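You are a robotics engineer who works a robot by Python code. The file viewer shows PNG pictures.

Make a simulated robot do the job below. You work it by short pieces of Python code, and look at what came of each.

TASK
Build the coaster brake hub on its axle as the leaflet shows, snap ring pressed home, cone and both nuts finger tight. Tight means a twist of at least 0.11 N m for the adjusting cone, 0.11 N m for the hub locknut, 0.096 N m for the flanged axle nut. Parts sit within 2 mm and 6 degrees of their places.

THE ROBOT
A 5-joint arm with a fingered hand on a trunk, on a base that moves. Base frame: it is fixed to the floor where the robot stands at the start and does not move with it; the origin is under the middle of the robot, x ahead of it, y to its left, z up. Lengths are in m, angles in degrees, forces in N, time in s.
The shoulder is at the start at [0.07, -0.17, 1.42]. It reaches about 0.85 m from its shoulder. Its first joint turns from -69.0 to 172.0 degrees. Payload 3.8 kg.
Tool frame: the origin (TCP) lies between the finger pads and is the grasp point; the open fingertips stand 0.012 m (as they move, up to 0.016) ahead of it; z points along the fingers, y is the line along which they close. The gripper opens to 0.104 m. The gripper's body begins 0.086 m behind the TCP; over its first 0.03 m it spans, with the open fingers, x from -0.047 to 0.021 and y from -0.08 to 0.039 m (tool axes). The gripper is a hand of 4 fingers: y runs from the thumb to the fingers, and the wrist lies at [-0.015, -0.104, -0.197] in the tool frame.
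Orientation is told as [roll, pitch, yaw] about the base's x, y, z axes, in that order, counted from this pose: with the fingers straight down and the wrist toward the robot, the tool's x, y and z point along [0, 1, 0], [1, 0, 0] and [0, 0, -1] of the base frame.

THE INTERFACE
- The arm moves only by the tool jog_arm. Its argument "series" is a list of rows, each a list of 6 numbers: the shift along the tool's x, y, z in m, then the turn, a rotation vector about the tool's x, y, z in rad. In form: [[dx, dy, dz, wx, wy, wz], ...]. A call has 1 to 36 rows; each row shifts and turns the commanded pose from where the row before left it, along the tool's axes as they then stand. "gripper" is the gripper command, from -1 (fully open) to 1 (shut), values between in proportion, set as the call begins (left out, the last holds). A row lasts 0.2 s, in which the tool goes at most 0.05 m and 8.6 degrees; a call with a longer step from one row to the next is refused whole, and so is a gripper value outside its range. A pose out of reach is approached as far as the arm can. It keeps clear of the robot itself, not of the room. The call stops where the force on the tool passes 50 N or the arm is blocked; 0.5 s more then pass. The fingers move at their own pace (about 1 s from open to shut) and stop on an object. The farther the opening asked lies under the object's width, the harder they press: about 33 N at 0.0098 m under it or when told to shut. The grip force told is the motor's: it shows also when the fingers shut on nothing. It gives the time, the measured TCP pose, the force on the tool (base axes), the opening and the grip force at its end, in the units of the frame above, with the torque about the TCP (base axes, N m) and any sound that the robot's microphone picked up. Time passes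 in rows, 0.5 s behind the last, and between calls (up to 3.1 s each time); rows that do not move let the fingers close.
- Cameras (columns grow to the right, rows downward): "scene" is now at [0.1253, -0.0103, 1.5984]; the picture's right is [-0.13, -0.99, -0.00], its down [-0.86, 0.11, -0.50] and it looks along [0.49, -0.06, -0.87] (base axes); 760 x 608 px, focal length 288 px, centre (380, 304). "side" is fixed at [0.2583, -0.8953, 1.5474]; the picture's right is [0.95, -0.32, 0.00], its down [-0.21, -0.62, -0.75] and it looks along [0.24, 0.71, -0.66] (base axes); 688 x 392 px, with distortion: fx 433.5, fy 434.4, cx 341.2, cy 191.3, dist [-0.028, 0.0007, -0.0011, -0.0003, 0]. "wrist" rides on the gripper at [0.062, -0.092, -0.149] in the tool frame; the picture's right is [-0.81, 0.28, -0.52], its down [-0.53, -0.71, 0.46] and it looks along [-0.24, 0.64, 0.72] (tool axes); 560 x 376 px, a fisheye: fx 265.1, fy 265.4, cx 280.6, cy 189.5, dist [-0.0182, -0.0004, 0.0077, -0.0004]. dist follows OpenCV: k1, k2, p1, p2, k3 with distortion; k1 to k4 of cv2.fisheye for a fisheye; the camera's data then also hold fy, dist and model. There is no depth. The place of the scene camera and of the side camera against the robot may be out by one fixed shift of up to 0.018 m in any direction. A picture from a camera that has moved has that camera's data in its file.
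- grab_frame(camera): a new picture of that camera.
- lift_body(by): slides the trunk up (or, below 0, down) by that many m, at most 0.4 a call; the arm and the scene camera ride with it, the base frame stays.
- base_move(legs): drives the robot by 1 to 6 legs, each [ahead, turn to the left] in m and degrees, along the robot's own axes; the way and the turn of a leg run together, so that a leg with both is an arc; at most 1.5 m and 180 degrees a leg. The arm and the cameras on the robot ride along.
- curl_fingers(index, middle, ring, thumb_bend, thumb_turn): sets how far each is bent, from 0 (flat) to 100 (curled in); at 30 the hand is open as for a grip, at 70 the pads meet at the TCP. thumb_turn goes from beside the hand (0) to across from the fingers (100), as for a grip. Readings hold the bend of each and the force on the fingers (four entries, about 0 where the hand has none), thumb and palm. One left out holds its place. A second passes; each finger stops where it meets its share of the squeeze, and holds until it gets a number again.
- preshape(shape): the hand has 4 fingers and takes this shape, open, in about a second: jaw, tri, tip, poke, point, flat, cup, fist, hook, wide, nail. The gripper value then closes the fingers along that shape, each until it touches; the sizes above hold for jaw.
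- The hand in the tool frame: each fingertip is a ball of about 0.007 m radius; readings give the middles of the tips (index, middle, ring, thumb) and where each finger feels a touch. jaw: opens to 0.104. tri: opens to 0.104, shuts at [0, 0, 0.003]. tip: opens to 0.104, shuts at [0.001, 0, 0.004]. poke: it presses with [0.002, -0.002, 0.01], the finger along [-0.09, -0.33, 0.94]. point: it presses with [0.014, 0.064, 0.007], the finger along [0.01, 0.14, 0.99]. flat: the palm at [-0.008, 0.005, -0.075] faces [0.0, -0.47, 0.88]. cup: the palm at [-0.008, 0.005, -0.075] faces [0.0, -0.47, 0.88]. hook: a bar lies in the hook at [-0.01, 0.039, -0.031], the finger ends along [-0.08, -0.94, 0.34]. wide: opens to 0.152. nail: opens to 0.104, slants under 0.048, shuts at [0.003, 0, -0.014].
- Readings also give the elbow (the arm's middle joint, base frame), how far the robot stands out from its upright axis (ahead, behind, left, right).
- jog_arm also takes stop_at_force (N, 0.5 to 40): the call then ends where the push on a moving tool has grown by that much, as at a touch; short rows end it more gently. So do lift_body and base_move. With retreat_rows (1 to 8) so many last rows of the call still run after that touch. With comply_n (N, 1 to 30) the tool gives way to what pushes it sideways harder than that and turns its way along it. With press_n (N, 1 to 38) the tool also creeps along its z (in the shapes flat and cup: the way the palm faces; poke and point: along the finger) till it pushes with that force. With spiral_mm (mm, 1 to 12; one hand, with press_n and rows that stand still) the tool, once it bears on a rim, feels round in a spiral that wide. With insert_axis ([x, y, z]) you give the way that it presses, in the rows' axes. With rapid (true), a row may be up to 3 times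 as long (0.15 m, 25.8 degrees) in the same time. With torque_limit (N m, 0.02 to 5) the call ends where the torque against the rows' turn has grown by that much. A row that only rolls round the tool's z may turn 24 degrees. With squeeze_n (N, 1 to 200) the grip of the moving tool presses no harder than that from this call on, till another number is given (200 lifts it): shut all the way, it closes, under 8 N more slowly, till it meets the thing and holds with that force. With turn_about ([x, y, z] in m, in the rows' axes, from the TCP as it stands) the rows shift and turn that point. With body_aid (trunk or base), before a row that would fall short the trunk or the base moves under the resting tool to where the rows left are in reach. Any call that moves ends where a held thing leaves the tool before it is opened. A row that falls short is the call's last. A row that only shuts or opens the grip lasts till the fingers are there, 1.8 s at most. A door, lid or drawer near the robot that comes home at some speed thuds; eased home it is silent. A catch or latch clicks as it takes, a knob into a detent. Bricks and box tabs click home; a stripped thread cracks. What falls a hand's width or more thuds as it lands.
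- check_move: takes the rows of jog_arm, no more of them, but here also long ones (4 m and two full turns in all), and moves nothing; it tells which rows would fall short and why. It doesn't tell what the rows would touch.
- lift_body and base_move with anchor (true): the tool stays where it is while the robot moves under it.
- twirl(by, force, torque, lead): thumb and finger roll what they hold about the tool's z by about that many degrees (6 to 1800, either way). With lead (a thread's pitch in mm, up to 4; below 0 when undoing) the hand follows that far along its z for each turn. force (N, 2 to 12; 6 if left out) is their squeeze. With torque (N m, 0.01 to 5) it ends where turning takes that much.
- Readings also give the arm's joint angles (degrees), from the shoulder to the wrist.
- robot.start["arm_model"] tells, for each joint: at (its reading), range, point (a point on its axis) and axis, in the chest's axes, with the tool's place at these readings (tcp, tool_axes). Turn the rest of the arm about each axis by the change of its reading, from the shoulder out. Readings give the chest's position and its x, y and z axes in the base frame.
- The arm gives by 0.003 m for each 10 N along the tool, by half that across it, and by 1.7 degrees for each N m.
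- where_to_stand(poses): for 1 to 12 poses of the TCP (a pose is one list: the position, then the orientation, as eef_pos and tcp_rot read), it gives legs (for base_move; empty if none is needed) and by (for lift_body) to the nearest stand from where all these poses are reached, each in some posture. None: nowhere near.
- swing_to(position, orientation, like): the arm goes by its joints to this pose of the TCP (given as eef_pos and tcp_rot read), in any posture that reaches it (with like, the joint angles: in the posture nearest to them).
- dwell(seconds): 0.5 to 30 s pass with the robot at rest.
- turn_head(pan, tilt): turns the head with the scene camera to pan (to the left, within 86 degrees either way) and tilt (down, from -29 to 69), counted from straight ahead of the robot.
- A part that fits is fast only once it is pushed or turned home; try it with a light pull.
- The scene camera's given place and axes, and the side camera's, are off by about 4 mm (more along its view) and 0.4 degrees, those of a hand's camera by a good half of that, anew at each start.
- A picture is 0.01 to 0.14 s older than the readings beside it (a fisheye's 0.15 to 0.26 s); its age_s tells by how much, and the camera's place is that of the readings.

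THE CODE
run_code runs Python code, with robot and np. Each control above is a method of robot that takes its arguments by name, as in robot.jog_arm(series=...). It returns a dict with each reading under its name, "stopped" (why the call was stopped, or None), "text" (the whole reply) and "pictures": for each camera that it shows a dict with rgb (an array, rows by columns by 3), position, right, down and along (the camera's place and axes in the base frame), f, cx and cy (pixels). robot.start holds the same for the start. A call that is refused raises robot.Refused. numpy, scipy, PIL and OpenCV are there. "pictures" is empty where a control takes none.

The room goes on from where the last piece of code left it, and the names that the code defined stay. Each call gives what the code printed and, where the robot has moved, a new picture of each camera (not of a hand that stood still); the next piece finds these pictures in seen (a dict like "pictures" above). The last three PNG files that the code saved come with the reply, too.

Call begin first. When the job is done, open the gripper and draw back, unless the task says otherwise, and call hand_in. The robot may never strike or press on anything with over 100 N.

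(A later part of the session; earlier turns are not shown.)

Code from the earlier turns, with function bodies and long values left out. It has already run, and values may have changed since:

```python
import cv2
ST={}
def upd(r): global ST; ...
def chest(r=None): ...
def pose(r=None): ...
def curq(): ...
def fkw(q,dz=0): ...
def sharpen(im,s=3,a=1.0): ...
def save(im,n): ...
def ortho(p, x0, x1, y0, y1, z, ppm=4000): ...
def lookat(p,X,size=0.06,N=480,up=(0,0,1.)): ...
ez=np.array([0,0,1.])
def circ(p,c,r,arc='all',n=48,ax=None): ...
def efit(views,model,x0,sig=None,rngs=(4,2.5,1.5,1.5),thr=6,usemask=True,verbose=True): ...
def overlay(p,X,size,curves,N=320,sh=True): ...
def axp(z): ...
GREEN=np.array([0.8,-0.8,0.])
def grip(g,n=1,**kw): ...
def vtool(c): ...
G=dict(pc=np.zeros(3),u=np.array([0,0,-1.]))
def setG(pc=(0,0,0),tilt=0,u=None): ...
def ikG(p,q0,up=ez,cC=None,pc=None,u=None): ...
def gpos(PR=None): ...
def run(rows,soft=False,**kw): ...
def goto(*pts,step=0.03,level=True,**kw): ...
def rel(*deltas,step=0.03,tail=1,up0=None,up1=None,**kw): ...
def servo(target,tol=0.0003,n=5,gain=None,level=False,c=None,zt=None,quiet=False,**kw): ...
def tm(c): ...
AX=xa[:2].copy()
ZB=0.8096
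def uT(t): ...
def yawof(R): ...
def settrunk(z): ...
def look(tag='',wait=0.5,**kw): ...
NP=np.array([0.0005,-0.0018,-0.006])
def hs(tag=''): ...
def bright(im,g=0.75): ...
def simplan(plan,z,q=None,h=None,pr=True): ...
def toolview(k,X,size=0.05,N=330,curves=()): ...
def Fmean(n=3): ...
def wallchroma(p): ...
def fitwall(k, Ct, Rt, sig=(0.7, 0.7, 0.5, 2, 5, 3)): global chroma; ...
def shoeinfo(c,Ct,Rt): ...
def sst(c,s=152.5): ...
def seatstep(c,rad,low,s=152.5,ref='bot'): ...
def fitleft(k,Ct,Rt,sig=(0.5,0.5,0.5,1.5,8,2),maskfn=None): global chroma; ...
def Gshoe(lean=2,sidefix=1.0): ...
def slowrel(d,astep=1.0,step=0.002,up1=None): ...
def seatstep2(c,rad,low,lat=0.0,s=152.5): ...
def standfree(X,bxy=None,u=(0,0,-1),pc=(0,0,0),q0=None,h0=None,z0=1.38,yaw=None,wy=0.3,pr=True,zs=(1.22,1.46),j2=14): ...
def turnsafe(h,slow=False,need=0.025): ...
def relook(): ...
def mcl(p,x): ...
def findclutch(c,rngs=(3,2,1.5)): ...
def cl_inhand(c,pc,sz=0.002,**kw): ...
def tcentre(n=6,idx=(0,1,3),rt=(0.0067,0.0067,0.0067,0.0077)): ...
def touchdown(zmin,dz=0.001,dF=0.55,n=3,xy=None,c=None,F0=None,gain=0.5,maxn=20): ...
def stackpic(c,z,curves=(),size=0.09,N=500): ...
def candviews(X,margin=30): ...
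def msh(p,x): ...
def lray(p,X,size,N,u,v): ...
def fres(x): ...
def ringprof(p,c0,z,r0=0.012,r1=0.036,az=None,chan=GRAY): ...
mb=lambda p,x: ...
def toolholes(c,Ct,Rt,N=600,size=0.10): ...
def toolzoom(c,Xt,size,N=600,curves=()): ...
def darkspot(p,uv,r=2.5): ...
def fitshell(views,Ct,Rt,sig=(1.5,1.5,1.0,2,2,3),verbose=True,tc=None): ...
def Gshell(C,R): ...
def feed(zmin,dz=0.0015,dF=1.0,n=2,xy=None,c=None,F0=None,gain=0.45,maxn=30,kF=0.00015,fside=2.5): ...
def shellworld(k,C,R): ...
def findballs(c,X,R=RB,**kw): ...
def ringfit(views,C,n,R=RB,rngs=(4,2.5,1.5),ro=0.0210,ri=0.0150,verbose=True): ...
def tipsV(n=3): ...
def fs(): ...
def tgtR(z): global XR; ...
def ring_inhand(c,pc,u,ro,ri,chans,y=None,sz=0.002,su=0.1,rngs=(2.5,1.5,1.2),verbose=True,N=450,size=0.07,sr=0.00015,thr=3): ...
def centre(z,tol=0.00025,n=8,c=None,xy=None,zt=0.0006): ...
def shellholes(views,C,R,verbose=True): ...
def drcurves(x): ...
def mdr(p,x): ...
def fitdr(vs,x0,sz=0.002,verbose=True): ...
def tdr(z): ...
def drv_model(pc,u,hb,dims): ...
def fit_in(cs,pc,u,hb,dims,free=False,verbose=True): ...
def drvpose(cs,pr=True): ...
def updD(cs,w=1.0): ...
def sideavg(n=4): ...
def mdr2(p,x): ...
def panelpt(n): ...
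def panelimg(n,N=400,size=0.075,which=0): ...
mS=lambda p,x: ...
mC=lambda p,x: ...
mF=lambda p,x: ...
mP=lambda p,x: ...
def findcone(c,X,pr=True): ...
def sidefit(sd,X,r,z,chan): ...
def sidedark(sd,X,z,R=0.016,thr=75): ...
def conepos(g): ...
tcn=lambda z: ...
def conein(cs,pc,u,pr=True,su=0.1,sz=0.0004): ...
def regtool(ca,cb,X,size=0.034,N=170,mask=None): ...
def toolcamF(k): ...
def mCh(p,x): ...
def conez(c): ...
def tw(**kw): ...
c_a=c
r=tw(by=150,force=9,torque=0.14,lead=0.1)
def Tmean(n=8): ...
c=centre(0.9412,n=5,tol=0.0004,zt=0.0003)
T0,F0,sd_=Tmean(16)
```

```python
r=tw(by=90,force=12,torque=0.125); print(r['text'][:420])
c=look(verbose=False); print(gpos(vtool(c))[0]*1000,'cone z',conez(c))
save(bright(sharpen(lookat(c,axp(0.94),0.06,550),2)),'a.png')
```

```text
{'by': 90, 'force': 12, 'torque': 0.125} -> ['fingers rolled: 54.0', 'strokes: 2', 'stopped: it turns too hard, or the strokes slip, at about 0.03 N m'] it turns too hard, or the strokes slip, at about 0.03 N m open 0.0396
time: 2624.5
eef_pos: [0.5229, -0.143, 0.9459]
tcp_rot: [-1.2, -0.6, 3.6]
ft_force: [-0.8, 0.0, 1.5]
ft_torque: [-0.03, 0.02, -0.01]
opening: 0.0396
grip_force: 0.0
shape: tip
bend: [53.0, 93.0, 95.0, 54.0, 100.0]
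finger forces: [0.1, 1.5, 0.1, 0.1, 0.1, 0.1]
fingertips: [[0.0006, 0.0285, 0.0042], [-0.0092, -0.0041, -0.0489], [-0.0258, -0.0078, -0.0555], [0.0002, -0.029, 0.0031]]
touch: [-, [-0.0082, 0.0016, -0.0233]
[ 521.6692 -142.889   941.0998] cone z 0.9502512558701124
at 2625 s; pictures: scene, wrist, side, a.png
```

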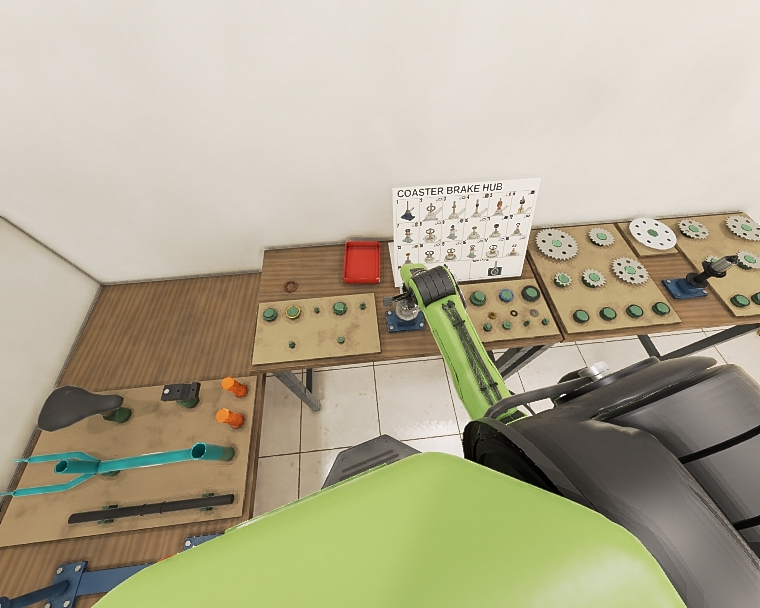

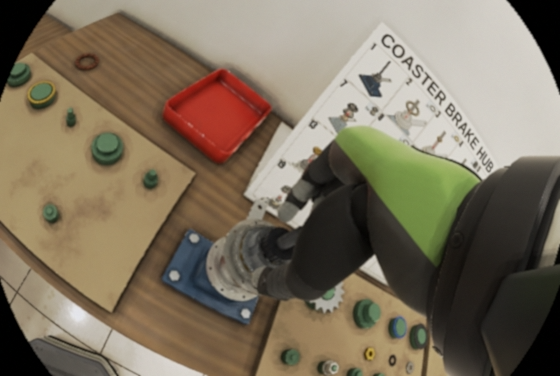

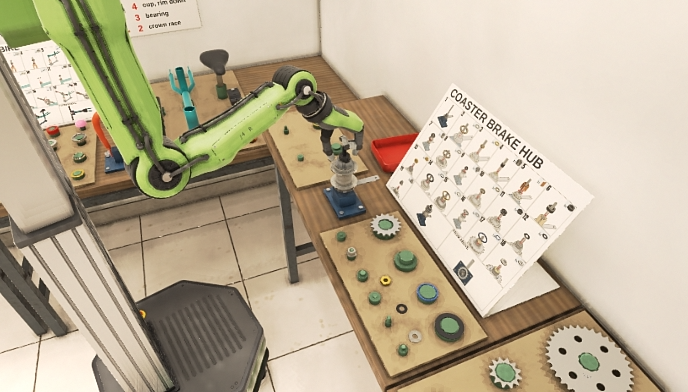

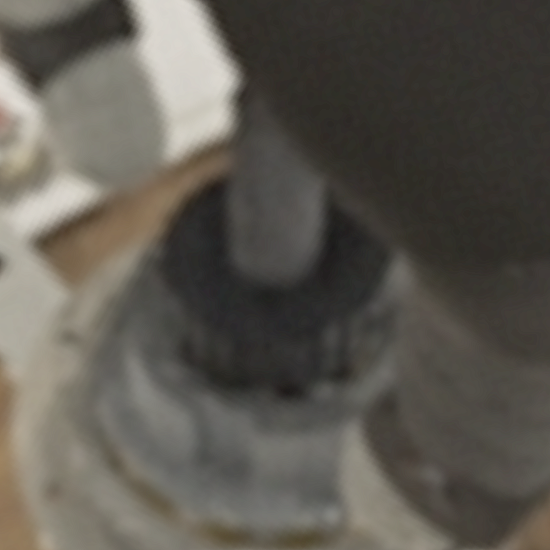

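```python
p,um=gpos(vtool(c)); print(p,um)
rel((AX[0]-p[0],AX[1]-p[1],0.002),up0=um,step=0.001); hs(); print(ST['finger forces'])
grip(0.40,4,squeeze_n=16); fs()
c=servo(axp(0.9425),tol=0.0004,level=True,n=4); T0,F0,_=Tmean(8)
c=touchdown(0.939,dz=0.0006,dF=0.5,n=3,F0=F0,c=c); print(ST.get('touch'),conez(c))
for t in (0,4,8,12,16):
    q,e=ikG(axp(0.941),curq(),u=uT(t)); print(t,np.round(q,1),round(yawof(fkw(q)[1]),1))
```

```text
[ 0.5217 -0.1429  0.9411] [-0.0118  0.0151  0.9997]
 open 0.0399 ff 0.0 0.1 touch [None, None] q [ -2.  12. 110. -73.  20.]
[0.0, 0.1, 0.0, 0.0, 0.1, 0.0]
open 0.0299 bend {'bend': [57.0, 93.0, 95.0, 58.0, 100.0]} tips [[-0.0, 23.0, 4.0], [-9.0, -4.0, -46.0], [-25.0, -7.0, -55.0], [0.0, -23.0, 3.0]] ff [0.0, 0.0, 0.0, 0.0, 0.0, 0.0] tip
  servo 0: err mm [-0.38  0.03 -0.31] tilt deg [-0.32  0.17] n 62 F [0.4, 0.1, 0.5] 
F0 [-0.06 -0.05 -0.02]
  z 941.79 xy err [0.44 0.18] dF [0.15 0.16 0.12] ff [0.0, 0.0, 0.0, 0.0, 0.1, 0.0] 0.0299
  z 941.70 xy err [-0.64  0.65] dF [ 0.04  0.02 -0.02] ff [0.0, 0.0, 0.0, 0.1, 0.0, 0.1] 0.0299
  z 940.60 xy err [-0.87 -0.19] dF [ 0.01 -0.09 -0.06] ff [0.1, 0.0, 0.0, 0.0, 0.0, 0.1] 0.0299
  z 939.56 xy err [0.14 0.07] dF [ 0.14 -0.13 -0.13] ff [0.0, 0.0, 0.0, 0.1, 0.0, 0.0] 0.0299
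  z 939.64 xy err [0.12 0.06] dF [ 0.09 -0.04 -0.07] ff [0.1, 0.1, 0.1, 0.0, 0.0, 0.0] 0.0299
  z 938.61 xy err [0.08 0.15] dF [0.13 0.04 0.21] ff [0.0, 0.1, 0.0, 0.1, 0.0, 0.1] 0.0299
None 0.9432336409876715
0 [ -1.5  12.1 109.2 -72.4  20.4] 0.8
4 [ -2.1  12.7 109.4 -72.   28. ] -5.1
8 [ -3.   13.3 109.8 -71.   35.2] -10.5
12 [ -4.2  13.9 110.1 -69.4  42. ] -15.3
16 [ -5.5  14.5 110.5 -67.2  48.4] -19.6
at 2645 s; pictures: scene, wrist, side
```

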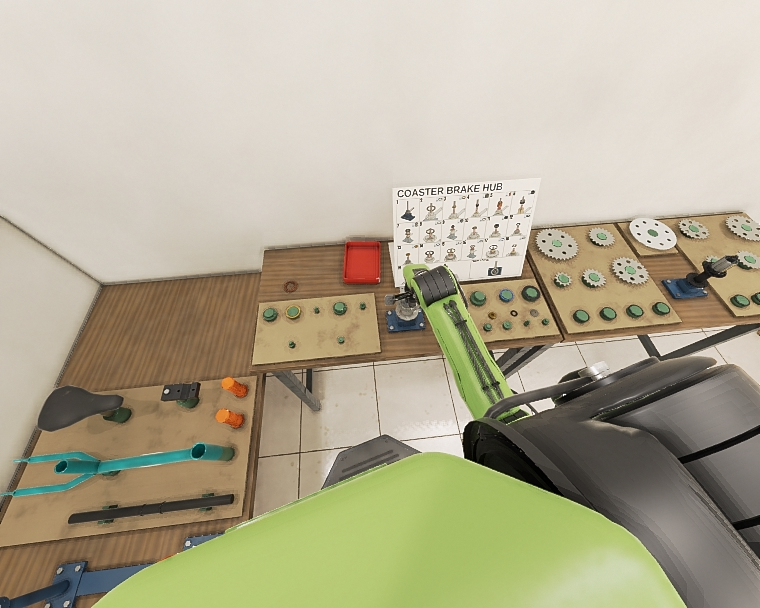

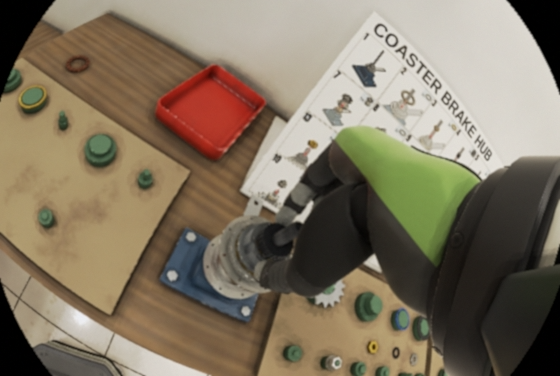

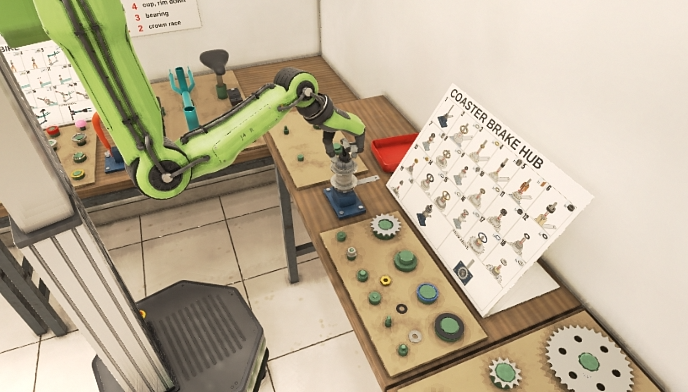

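```python
c=centre(0.9409,n=6,tol=0.0003,zt=0.00025); T0,F0,_=Tmean(20); print('zero',T0,F0)
grip(0.9,8,squeeze_n=16); hs(); T,F,_=Tmean(8); print('T',np.round(T-T0,3),'F',np.round(F-F0,2))
def swing(t,n=10,corr=True):
    setG(G['pc'],t); F=Fmean(2)-F0
    d=np.sign(F)*np.maximum(np.abs(F)-1.0,0)*0.00012 if corr else np.zeros(3)
    slowrel(d,astep=0.5,up1=ez); T,F,_=Tmean(n); T=T-T0
    print(f'tilt {t} yaw {yawof(pose()[1]):.1f} Tz {T[2]:.3f} T',np.round(T[:2],3),'F',np.round(F-F0,1),'ff',ST['finger forces'][0],ST['finger forces'][1],ST['finger forces'][4],'tips',np.round(np.array(ST['fingertips'])[[0,3]]*1000,1).tolist(),'touch',[None if k is None else np.round(np.array(k)*1000,1).tolist() for k in ST.get('touch',[None]*4)][::3])
    return T[2]
for t in (2,4,6,8,10,12):
    if swing(t)>0.15: break
```

```text
centred in 6 err [ 0.7  -0.39 -0.19] tilt [-0.26  0.07] F [-0.1, -0.2, 0.2] ff 0.0 0.0
zero [-0.0035  0.005   0.002 ] [-0.0415 -0.0165  0.016 ]
 open 0.0189 ff 15.8 14.0 touch [[0.2, 12.6, 3.9], [0.3, -10.9, 3.5]] q [ -2.  12. 109. -72.  20.]
T [-0.001 -0.026 -0.011] F [ 1.65 -0.06  0.03]
tilt 2 yaw -1.9 Tz 0.056 T [ 0.008 -0.033] F [ 0.3 -1.4  0.8] ff 15.9 0.1 15.7 tips [[-0.4, 17.1, 4.6], [0.3, -16.5, 3.4]] touch [[0.4, 13.3, 4.2], [-0.1, -12.0, 2.5]]
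tilt 4 yaw -5.0 Tz 0.143 T [-0.002 -0.085] F [ 1.2 -2.1  0.6] ff 17.3 0.1 15.5 tips [[-0.4, 17.1, 4.6], [0.3, -17.2, 2.3]] touch [[-1.9, 14.3, 3.8], [0.2, -11.8, 2.0]]
tilt 6 yaw -7.7 Tz 0.167 T [-0.012 -0.061] F [ 0.3 -1.3 -0. ] ff 15.9 0.0 16.1 tips [[-0.4, 17.1, 4.6], [0.3, -17.2, 2.3]] touch [[0.0, 12.4, 4.1], [0.9, -11.9, 2.4]]
at 2693 s; pictures: scene, wrist, side
```

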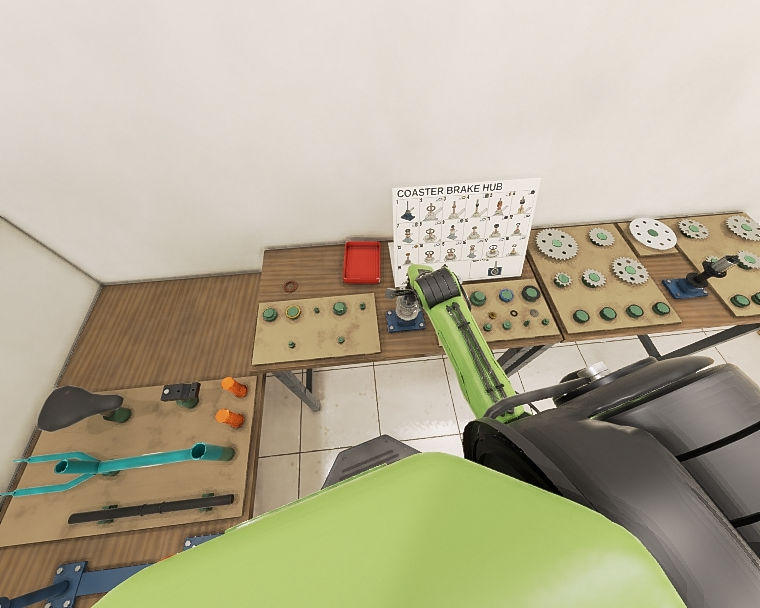

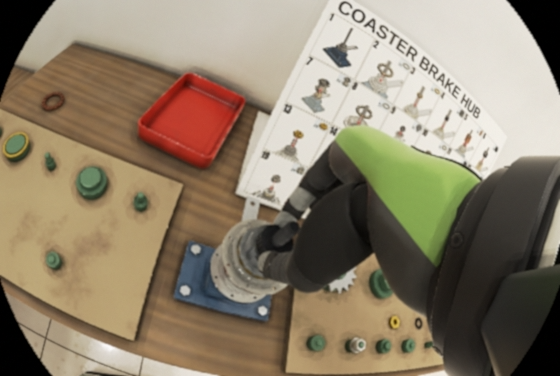

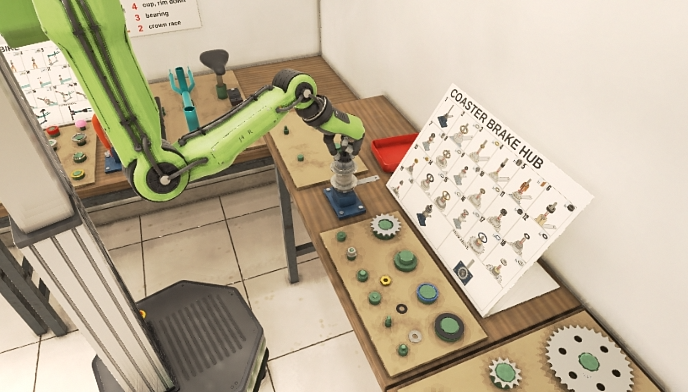

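```python
T,F,_=Tmean(10); print(np.round(T-T0,3))
grip(0.3,5); hs(); print(np.round(Tmean(4)[0]-T0,3))
rel((0,0,0.045),step=0.008,stop_at_force=3,soft=True)
VD=[]
for d in [(0.49,-0.19,0.985),(0.51,-0.215,0.94),(0.535,-0.22,0.905)]:
    goto(d,step=0.015); VD.append(look())
xh=efit([tm(k) for k in VD],mCh,[AX[0],AX[1],0.9435,0.0127,0.935],sig=[.0002,.0002,.003,.0003,.003],rngs=(3,2,1.5),thr=3)
save(np.hstack([bright(overlay(k,axp(0.935),0.07,[cv[0] for cv,ch in mCh(k,xh)],500)) for k in VD]),'a.png')
```

```text
[ 0.002 -0.057  0.173]
 open 0.0361 ff 0.1 0.0 touch [None, None] q [ -3.  13. 110. -72.  32.]
[-0.009  0.005 -0.007]
 loc n=119+0 med=0.35 w=[ 1.1  0.9 -0.4  1.8 -0.   0. ] sdTCP=[0.14 0.15 0.18]
 loc n=142+26 med=0.34 w=[ 0.4 -1.3 -1.  -1.   0.9  0.3] sdTCP=[0.09 0.1  0.14]
 loc n=127+54 med=0.41 w=[ 0.7 -0.6  1.3  0.1  0.9  0. ] sdTCP=[0.06 0.07 0.13]
  fit [ 522.65 -147.63  943.98   12.8   934.74] sd [0.15 0.04 0.39 0.08 0.4 ] n 158/162 med 0.24px
at 2710 s; pictures: scene, wrist, side, a.png
```

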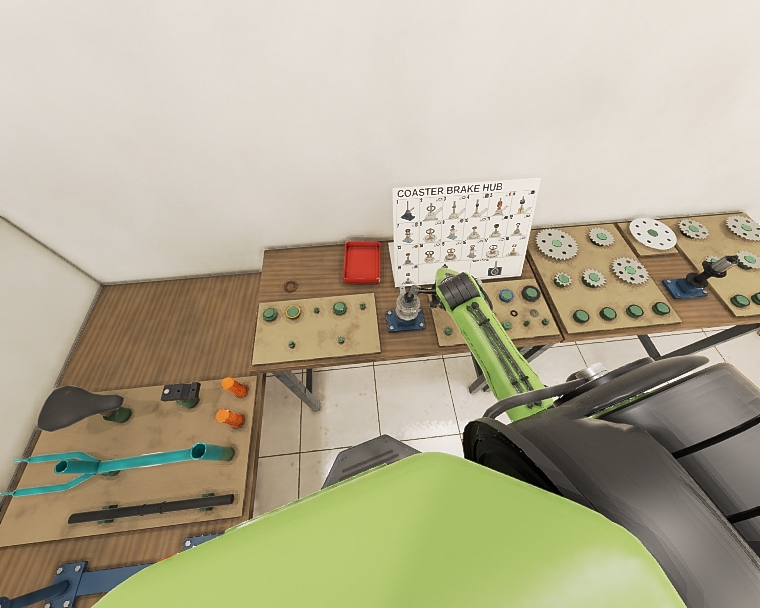

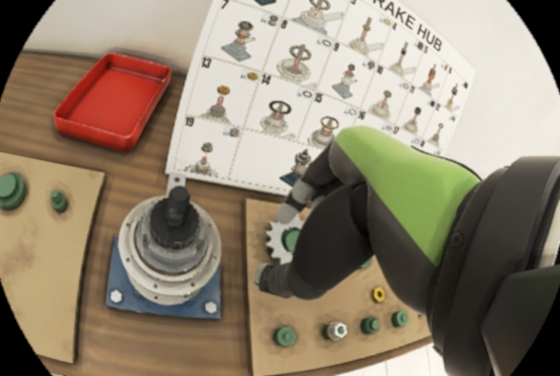

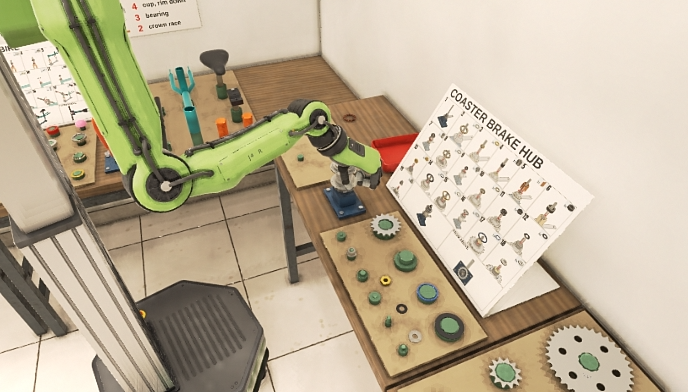

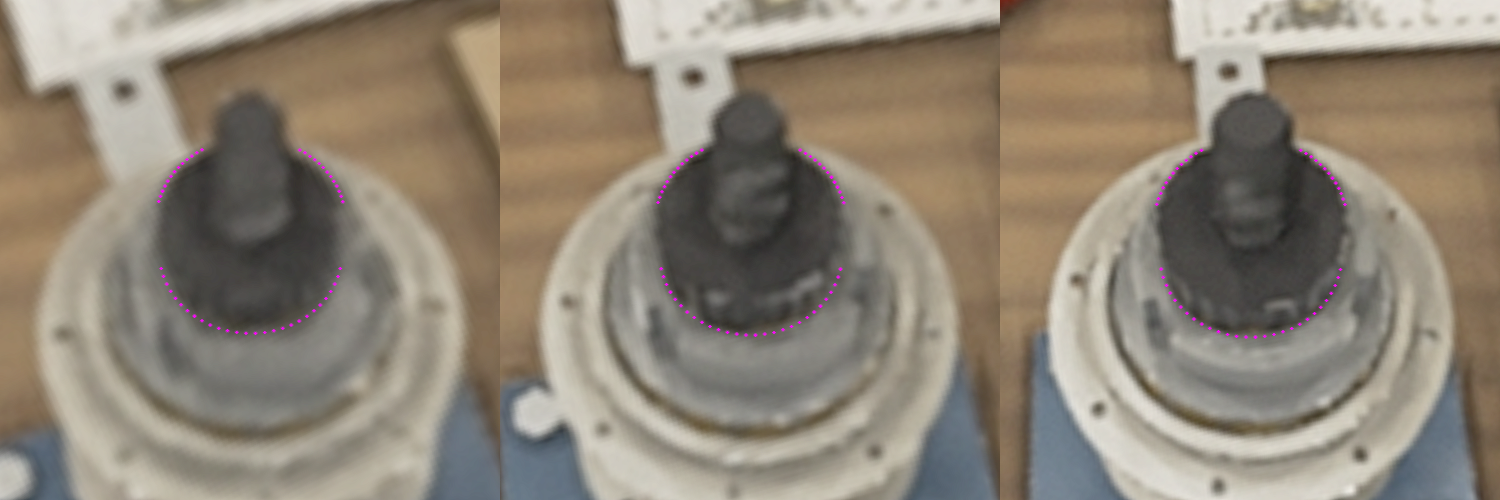

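```python
ZCN=0.9435
goto((0.50,-0.23,0.94),step=0.02); goto((0.49,-0.24,1.0),step=0.03)
upd(robot.preshape(shape='nail')); grip(0.42,3,squeeze_n=10); setG(NP,0); slowrel((0,0,0),astep=3,up1=ez)
for nm,X in dict(lockw=(0.524,-0.4796,0.81),locknut=(0.5196,-0.4105,0.81),axw=(0.522,-0.541,0.81),snap=(0.5826,-0.469,0.822),cap=(0.5868,-0.5488,0.822)).items():
    print(nm,end=' '); standfree(np.array(X),pc=NP,z0=1.35)
print(simplan([(-9,(0.52,-0.48,0.90)),(None,(0.524,-0.4796,0.81))],chest()[0][2]))
```

```text
lockw [ 0.524 -0.48   0.81 ] cost 2.9 q [  9.  28.  74. -60.  51.] h 2.7 z 1.339 yaw -47.4 cond 4.8 {}
locknut [ 0.52 -0.41  0.81] cost 2.3 q [  4.  25.  81. -57.  45.] h 4.7 z 1.355 yaw -35.2 cond 4.3 {}
axw [ 0.522 -0.541  0.81 ] cost 3.6 q [ 14.  32.  68. -63.  58.] h 1.7 z 1.321 yaw -59.4 cond 5.3 {}
snap [ 0.583 -0.469  0.822] cost 3.3 q [ 16.  31.  69. -65.  57.] h 8.2 z 1.321 yaw -51.6 cond 5.2 {}
cap [ 0.587 -0.549  0.822] cost 4.6 q [ 24.  40.  57. -78.  78.] h 12.0 z 1.275 yaw -81.4 cond 6.0 {}
-9 [ 0.36  -0.435  1.012] -> (0.52, -0.48, 0.9) [ 18.  17.  71. -56.  28.] yaw -37 cond,e [4.697 0.   ] clear 0.063
None [ 0.52 -0.48  0.9 ] -> (0.524, -0.4796, 0.81) [ 25.  14.  41. -32.  22.] yaw -33 cond,e [8.832 0.   ] clear -0.009
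[np.float64(8.831501781400336), np.float64(9.999999999225443e-09), np.float64(-0.009)]
at 2717 s; pictures: scene, wrist, side
```

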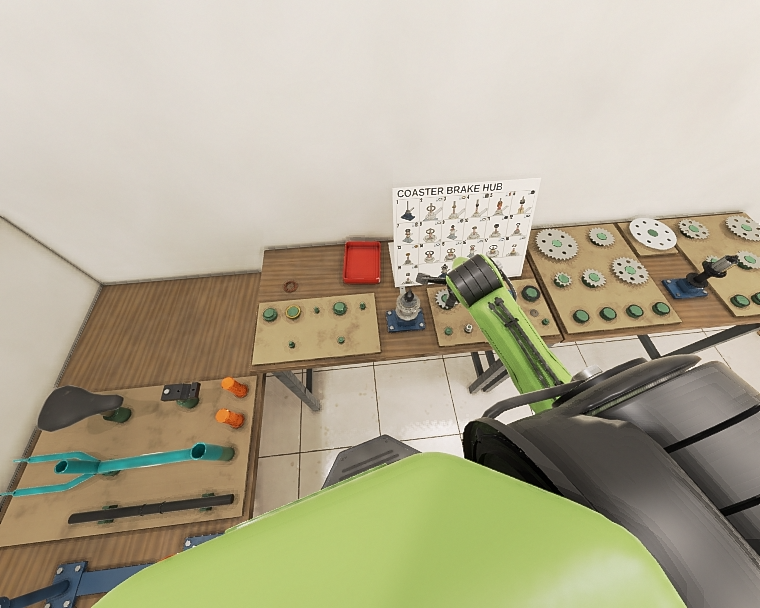

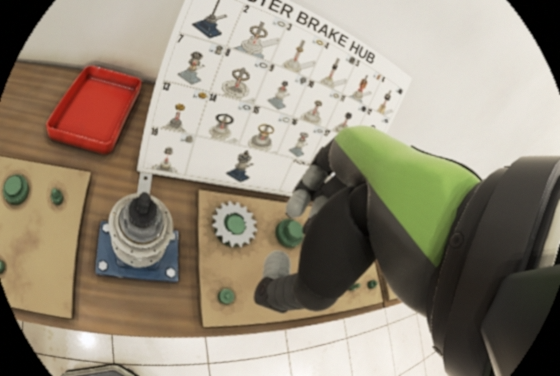

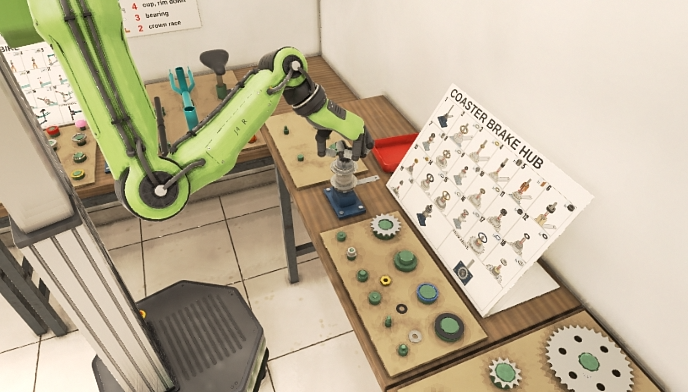

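```python
rel((0,0,0.06),step=0.02); settrunk(1.355); print(gpos(),curq())
z0=chest()[0][2]
print(simplan([(-6,(0.52,-0.48,0.90)),(None,(0.524,-0.4796,0.81)),(None,(0.50,-0.45,1.0)),(18,axp(1.0)),(None,axp(0.944))],z0))
turnsafe(-6); goto((0.50,-0.47,0.92)); c=relook(); VR2=[c]
for d in [(0.54,-0.50,0.86),(0.52,-0.55,0.86),(0.57,-0.56,0.87)]:
    goto(d,step=0.02); VR2.append(look()); print(curq())
PP={'lockw':(0.524,-0.4796,0.811),'axw':(0.522,-0.541,0.811),'snap':(0.5826,-0.469,0.823),'cap':(0.5868,-0.5488,0.823)}
save(np.vstack([np.hstack([bright(sharpen(lookat(k,X,0.045 if 'w' in n else 0.07,330),3)) for k in VR2]) for n,X in PP.items()]),'a.png')
```

```text
(array([ 0.4891, -0.2378,  1.0085]), array([-0.0021, -0.0069,  1.    ])) [  -0.3   29.   130.9 -106.6   54.3]
-6 [ 0.378 -0.414  1.009] -> (0.52, -0.48, 0.9) [ 17.  22.  84. -71.  37.] yaw -44 cond,e [4.197 0.   ] clear 0.063
None [ 0.52 -0.48  0.9 ] -> (0.524, -0.4796, 0.81) [ 18.  19.  65. -51.  31.] yaw -38 cond,e [5.177 0.   ] clear -0.009
None [ 0.524 -0.48   0.81 ] -> (0.5, -0.45, 1.0) [ 18.  23. 104. -93.  39.] yaw -46 cond,e [5.177 0.   ] clear -0.009
18 [ 0.618 -0.212  1.   ] -> [ 0.5226 -0.1475  1.    ] [  6.  16. 125. -97.  27.] yaw -6 cond,e [3.479 0.   ] clear 0.03
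None [ 0.523 -0.148  1.   ] -> [ 0.5226 -0.1475  0.944 ] [  1.  15. 118. -85.  25.] yaw -3 cond,e [3.425 0.   ] clear 0.005
[np.float64(5.177346111036829), np.float64(9.999999946715323e-09), np.float64(-0.009)]
turn clear 0.093
 loc n=64+0 med=0.14 w=[-0.1 -0.  -0.3  1.8  1.   0.1] sdTCP=[0.11 0.16 0.26]
 loc n=33+0 med=0.19 w=[ 1.   0.   0.1  1.4 -0.4  0.5] sdTCP=[0.09 0.08 0.19]
[ 20.8  21.4  69.6 -60.   34.3]
 loc n=18+0 med=0.29 w=[-0.5  1.   0.3  0.8 -0.3 -0.3] sdTCP=[0.12 0.1  0.27]
[ 21.3  25.6  66.3 -60.2  41.5]
 loc n=22+0 med=0.22 w=[-0.3 -0.4  0.  -0.6 -0.8  1.5] sdTCP=[0.16 0.1  0.2 ]
[ 32.7  23.8  50.7 -54.   34.3]
at 2729 s; pictures: scene, wrist, side, a.png
```

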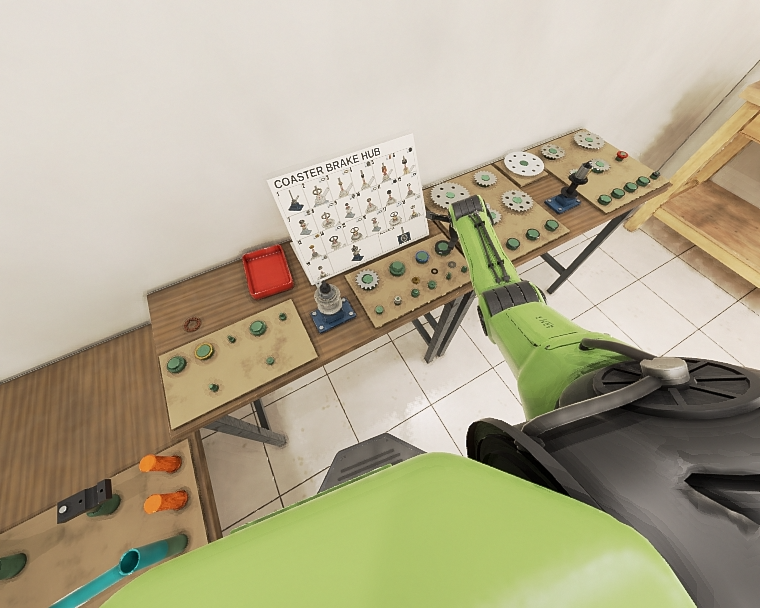

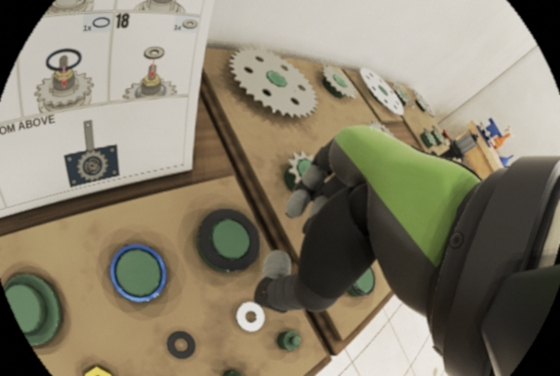

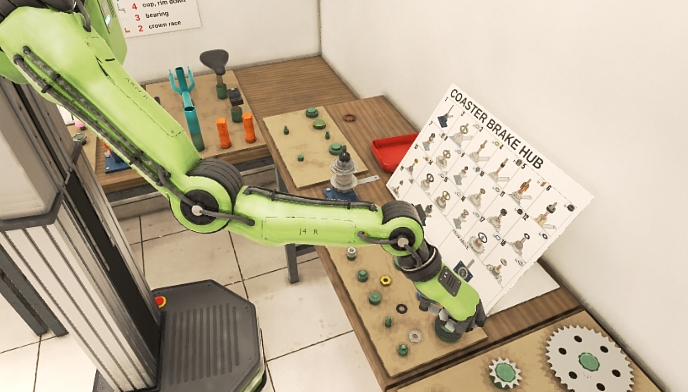

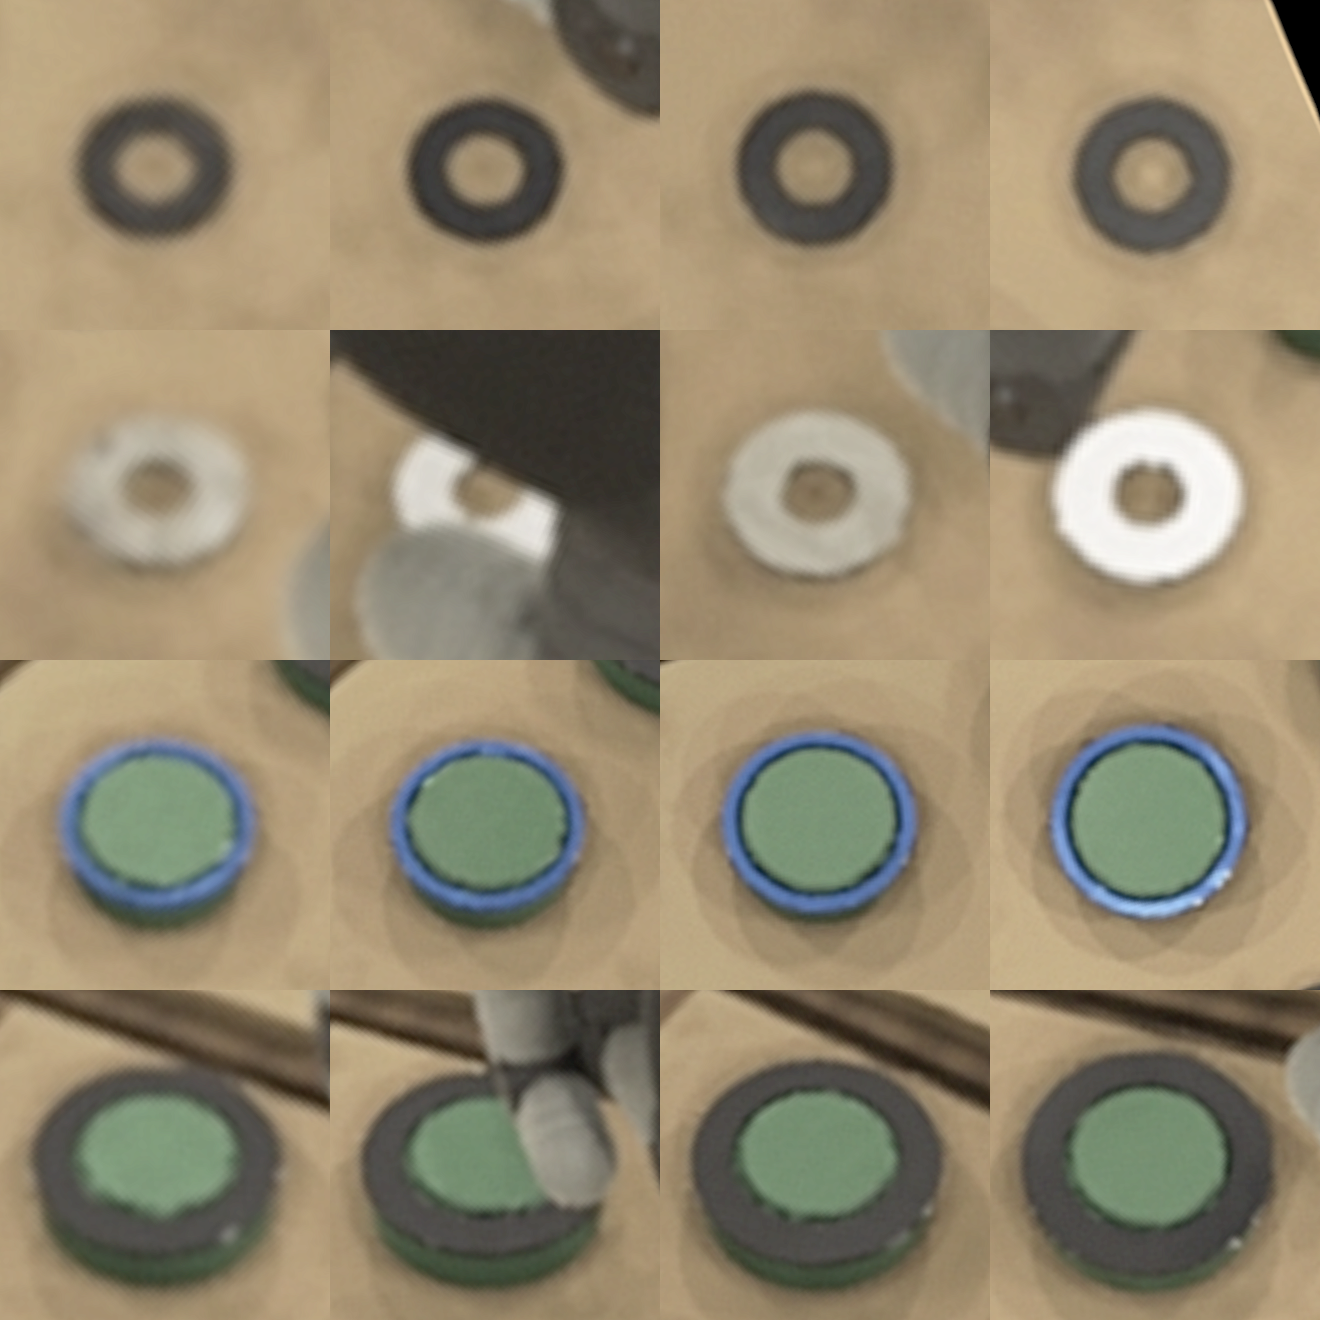

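```python
vs=[tm(k) for k in VR2]
DK=np.array([0.5,0.4,0.1])
mW=lambda p,x:[(circ(p,x[:3],x[3],'far'),DK),(circ(p,np.r_[x[:2],ZB],x[3],'near'),DK),(circ(p,x[:3],x[4],'near'),-DK),(circ(p,np.r_[x[:2],ZB],x[4],'far'),-DK)]
xW=efit(vs,mW,[0.524,-0.480,0.811,0.0106,0.0054],sig=[.002,.002,.001,.0005,.0005],rngs=(2.5,1.5,1.2),thr=3)
SB=np.array([0,-0.3,-0.7])
mA=lambda p,x:[(circ(p,x[:3],x[3],'far'),SB),(circ(p,x[:3],x[3],'near'),SB),(circ(p,x[:3],x[4],'all'),-SB)]
xA=efit([vs[i] for i in (0,2,3)],mA,[0.5215,-0.541,0.812,0.0124,0.0052],sig=[.002,.002,.001,.0005,.0005],rngs=(2.5,1.5,1.2),thr=3)
BB=np.array([0.3,0.3,-0.8])
mN=lambda p,x:[(circ(p,x[:3],x[3],'far'),BB),(circ(p,np.r_[x[:2],x[5]],x[3],'near'),BB),(circ(p,x[:3],x[4],'near'),-BB),(circ(p,np.r_[x[:2],x[6]],x[7],'all'),np.array([0.2,-0.9,0.3]))]
xN=efit(vs,mN,[0.582,-0.469,0.824,0.0203,0.0174,0.822,0.825,0.0162],sig=[.002,.002,.001,.0005,.0005,.001,.001,.0005],rngs=(2.5,1.5,1.2),thr=3)
mK=lambda p,x:[(circ(p,x[:3],x[3],'far'),DK),(circ(p,np.r_[x[:2],x[4]],x[3],(-70,70)),-GREEN),(circ(p,np.r_[x[:2],x[5]],x[6],'all'),np.array([0,-1.,0]))]
xK=efit([vs[i] for i in (0,2,3)],mK,[0.5868,-0.5488,0.823,0.026,0.8215,0.824,0.0162],sig=[.002,.002,.001,.0005,.001,.001,.0005],rngs=(2.5,1.5,1.2),thr=2)
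save(np.vstack([np.hstack([bright(overlay(k,x[:3],s,[cv[0] for cv,ch in m(k,x)],380)) for k in (VR2[0],VR2[2],VR2[3])]) for m,x,s in ((mW,xW,0.035),(mA,xA,0.035),(mN,xN,0.06),(mK,xK,0.07))]),'a.png')
```

```text
fit [ 525.25 -479.07  810.49   10.75    5.04] sd [0.02 0.03 0.16 0.03 0.03] n 352/352 med 0.10px
  fit [ 522.95 -540.66  812.71   12.3     4.87] sd [0.03 0.1  0.19 0.04 0.03] n 266/276 med 0.13px
  fit [ 584.11 -468.31  824.5    20.4    17.44  823.18  824.54   16.05] sd [0.04 0.03 0.13 0.03 0.04 0.17 0.12 0.02] n 454/456 med 0.13px
  fit [ 588.09 -547.94  823.16   26.76  821.96  824.41   16.06] sd [0.09 0.14 0.32 0.13 0.35 0.23 0.04] n 235/264 med 0.19px
at 2729 s; pictures: a.png
```

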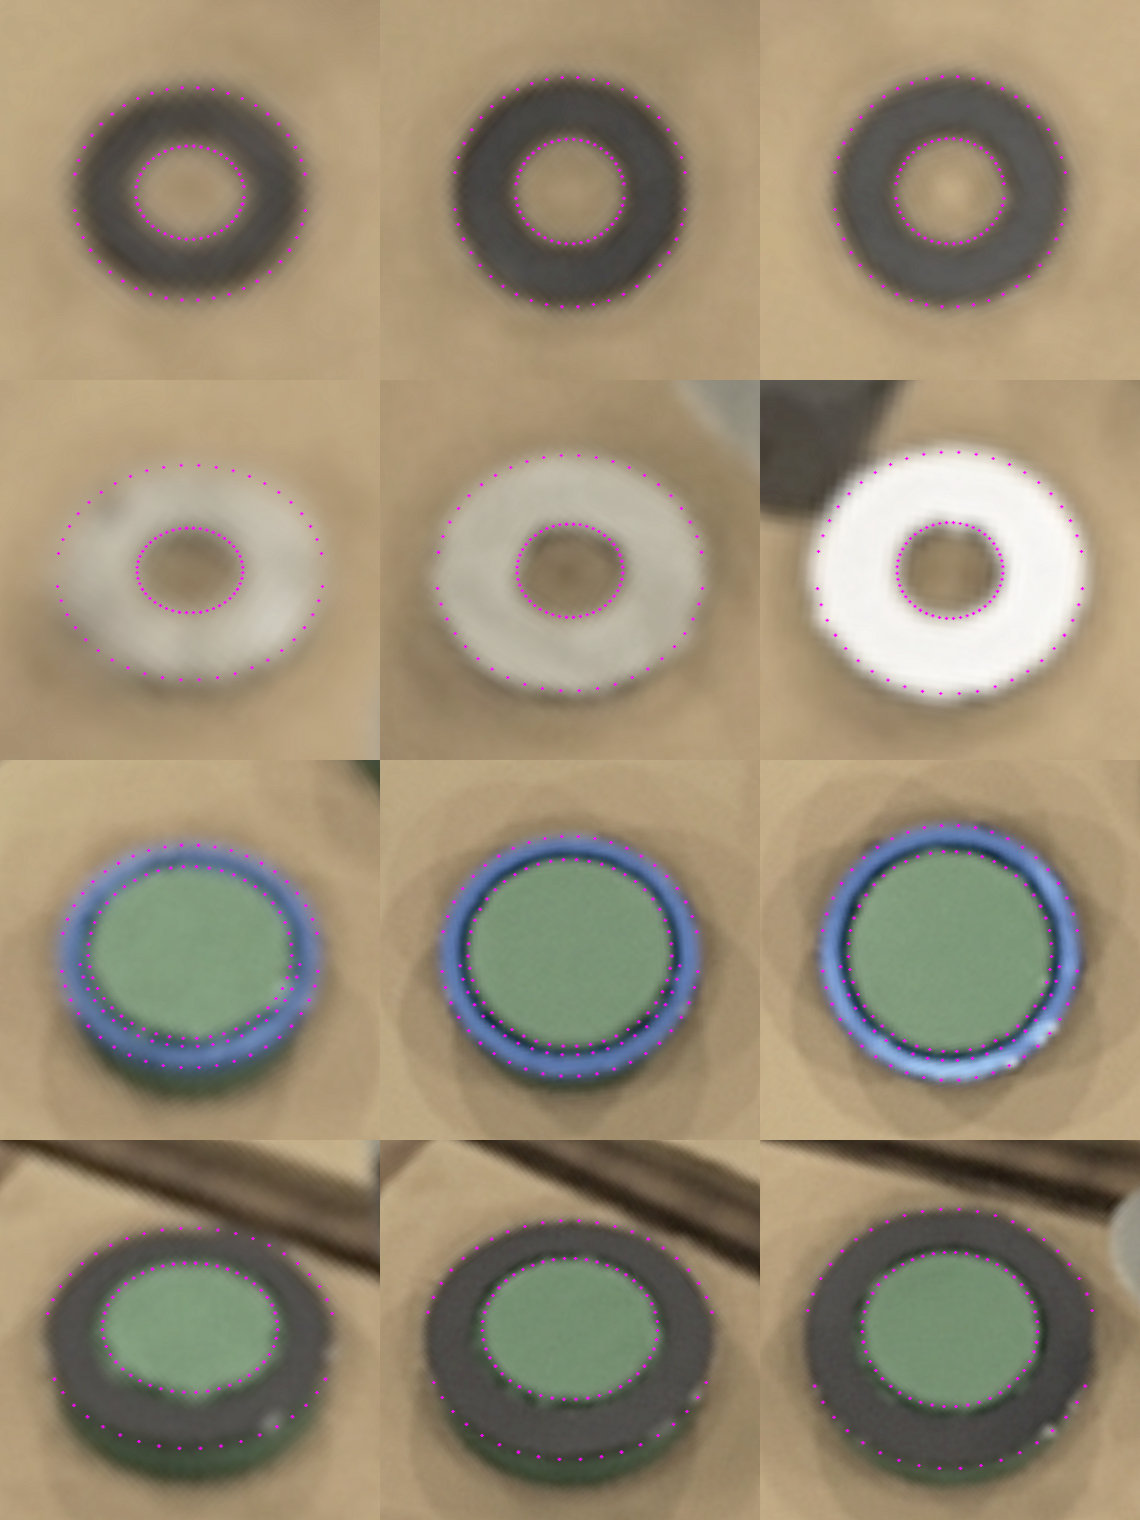

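```python
XW=np.array([xW[0],xW[1],ZB+0.0012])
def findW(c,X=None,pr=False):
    X=XW if X is None else X
    return efit([tm(c)],mW,[X[0],X[1],ZB+0.0011,0.01075,0.00504],sig=[.003,.003,.00002,.0001,.0001],rngs=(3,2,1.5),thr=3,verbose=pr)[:2]
setG(NP,1.5); grip(0.48,3); print(tipsV(2)*1000)
goto(np.r_[XW[:2],0.85],step=0.02); goto(np.r_[XW[:2],0.826],step=0.01)
c=servo(lambda c:np.r_[findW(c),0.816],tol=0.0003,level=True,n=4); F0=Fmean(3); print(findW(c,pr=True)*1000)
r=rel((0,0,-0.009),step=0.001,stop_at_force=1.5,soft=True)
r=run([[0]*6]*6,press_n=3); c=look(verbose=False); print(gpos(vtool(c))[0]*1000,findW(c)*1000,Fmean(2)-F0); hs(); c_open=c
save(toolview(c,NP,0.06,600),'a.png')
```

```text
[[ -0.5   19.45 -12.3 ]
 [-11.6   -6.65 -46.  ]
 [-27.2   -8.45 -53.7 ]
 [ -0.7  -22.75 -14.  ]]
  servo 0: err mm [ -1.83  -1.2  -10.71] tilt deg [-0.33 -0.13] n 17 F [0.1, -0.7, 0.0] ('target', array([ 525.3, -479.1,  816. ]))
  servo 1: err mm [-1.5  -0.5  -0.91] tilt deg [ 0.31 -0.07] n 11 F [-0.4, 0.6, 0.5] ('target', array([ 525.2, -479.1,  816. ]))
  servo 2: err mm [ 0.09 -0.12 -1.23] tilt deg [0.46 0.01] n 11 F [0.4, -0.2, -0.5] ('target', array([ 525.3, -479.2,  816. ]))
  servo 3: err mm [-0.6  -0.59 -0.61] tilt deg [0.09 0.04] n 12 F [0.5, -1.3, 2.5] ('target', array([ 525.3, -479.3,  816. ]))
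  servo 4: err mm [-0.52 -0.51 -0.55] tilt deg [0.12 0.01] n 11 F [-0.2, -1.2, 2.5] ('target', array([ 525.2, -479.2,  816. ]))
  fit [ 525.21 -479.24  810.7    10.66    5.24] sd [0.06 0.04 0.02 0.05 0.05] n 64/88 med 0.09px
[ 525.2148 -479.2415]
STOPPED stopped in row 3: the force on the tool changed by as much as was asked; the commanded pos None
[ 525.2269 -477.6753  816.3746] [ 525.1894 -479.236 ] [0.3083 1.6117 0.1267]
 open 0.0268 ff 0.0 2.6 touch [None, [-0.4, -44.2, -12.0]] q [ 17.  20.  67. -52.  34.]
at 2744 s; pictures: scene, wrist, side, a.png
```

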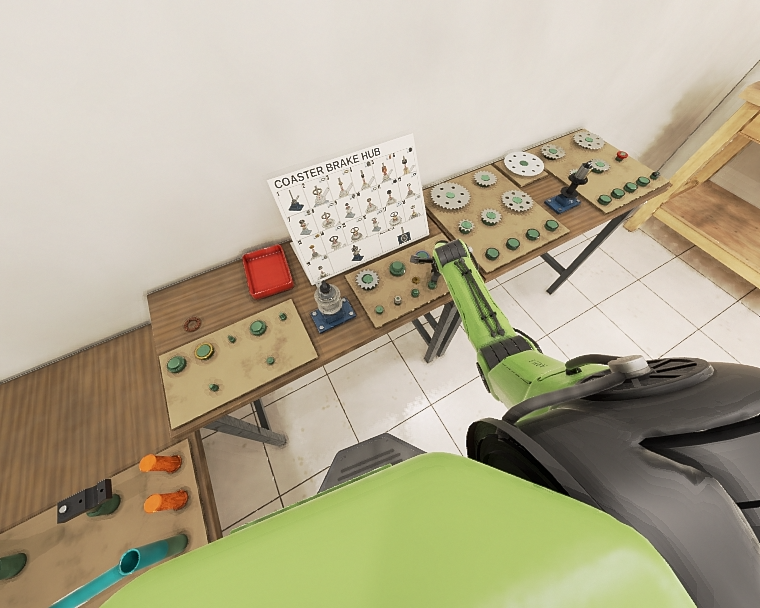

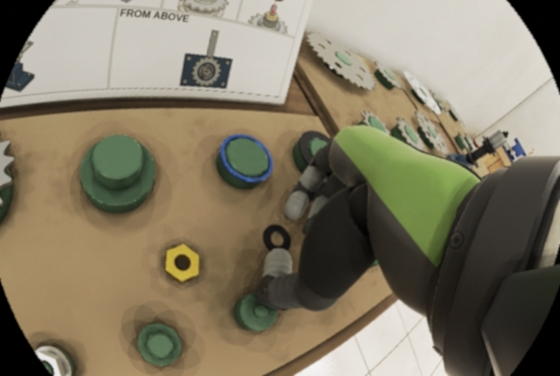

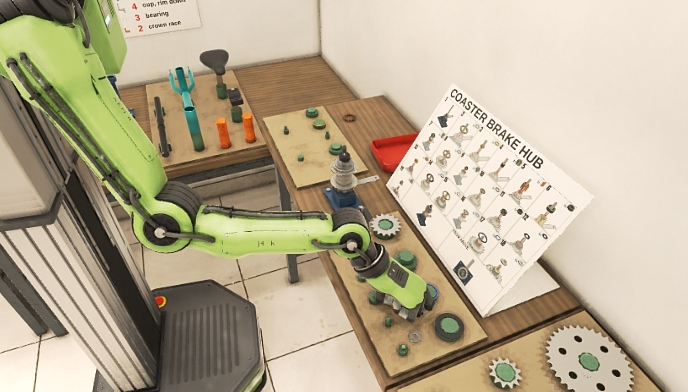

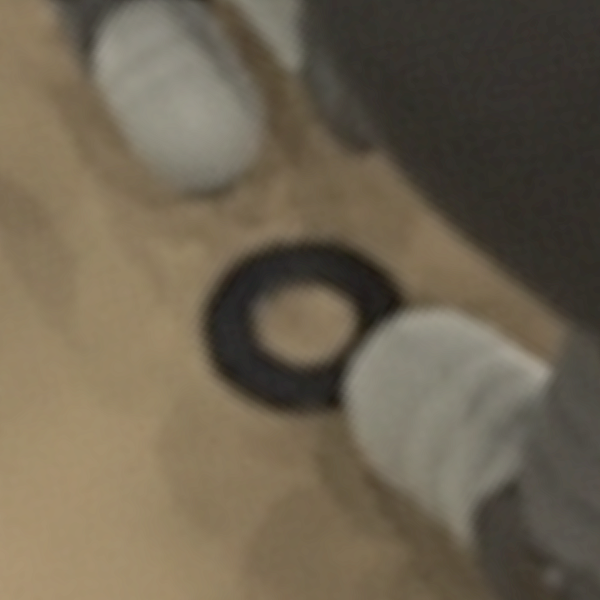

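```python
rel((0,0,0.03),step=0.005); c=look()
mP2=lambda p,x:[(circ(p,x[:3],x[3],'all'),GREEN)]
im=bright(ortho(VR2[3],0.45,0.63,-0.60,-0.38,0.8215,4000)); im2=bright(ortho(c,0.45,0.63,-0.60,-0.38,0.8215,4000))
for m in (im,im2):
    for x in np.arange(0.46,0.63,0.02): cv2.line(m,(0,int((0.63-x)*4000)),(12,int((0.63-x)*4000)),(255,0,255),1); cv2.putText(m,f'{x:.2f}',(14,int((0.63-x)*4000)+4),0,0.4,(255,0,255))
    for y in np.arange(-0.60,-0.38,0.02): cv2.line(m,(int((-0.38-y)*4000),0),(int((-0.38-y)*4000),12),(255,0,255),1); cv2.putText(m,f'{y:.2f}',(int((-0.38-y)*4000)-18,26),0,0.4,(255,0,255))
save(np.hstack([im,im2]),'a.png')
for yw in (-60,-68,-75): standfree(XW,pc=NP,u=G['u'],yaw=yw,wy=2,z0=1.35)
```

```text
loc n=28+0 med=0.19 w=[ 1.1  0.4  1.   0.5 -1.4  1.5] sdTCP=[0.1  0.1  0.29]
[ 0.525 -0.479  0.811] cost 3.1 q [  5.  34.  78. -68.  70.] h 8.2 z 1.327 yaw -60.0 cond 5.0 {}
[ 0.525 -0.479  0.811] cost 3.6 q [  4.  36.  79. -74.  79.] h 10.6 z 1.321 yaw -68.0 cond 5.4 {}
[ 0.525 -0.479  0.811] cost 4.5 q [  5.  37.  78. -79.  86.] h 12.2 z 1.317 yaw -75.0 cond 6.0 {}
at 2746 s; pictures: scene, wrist, side, a.png
```

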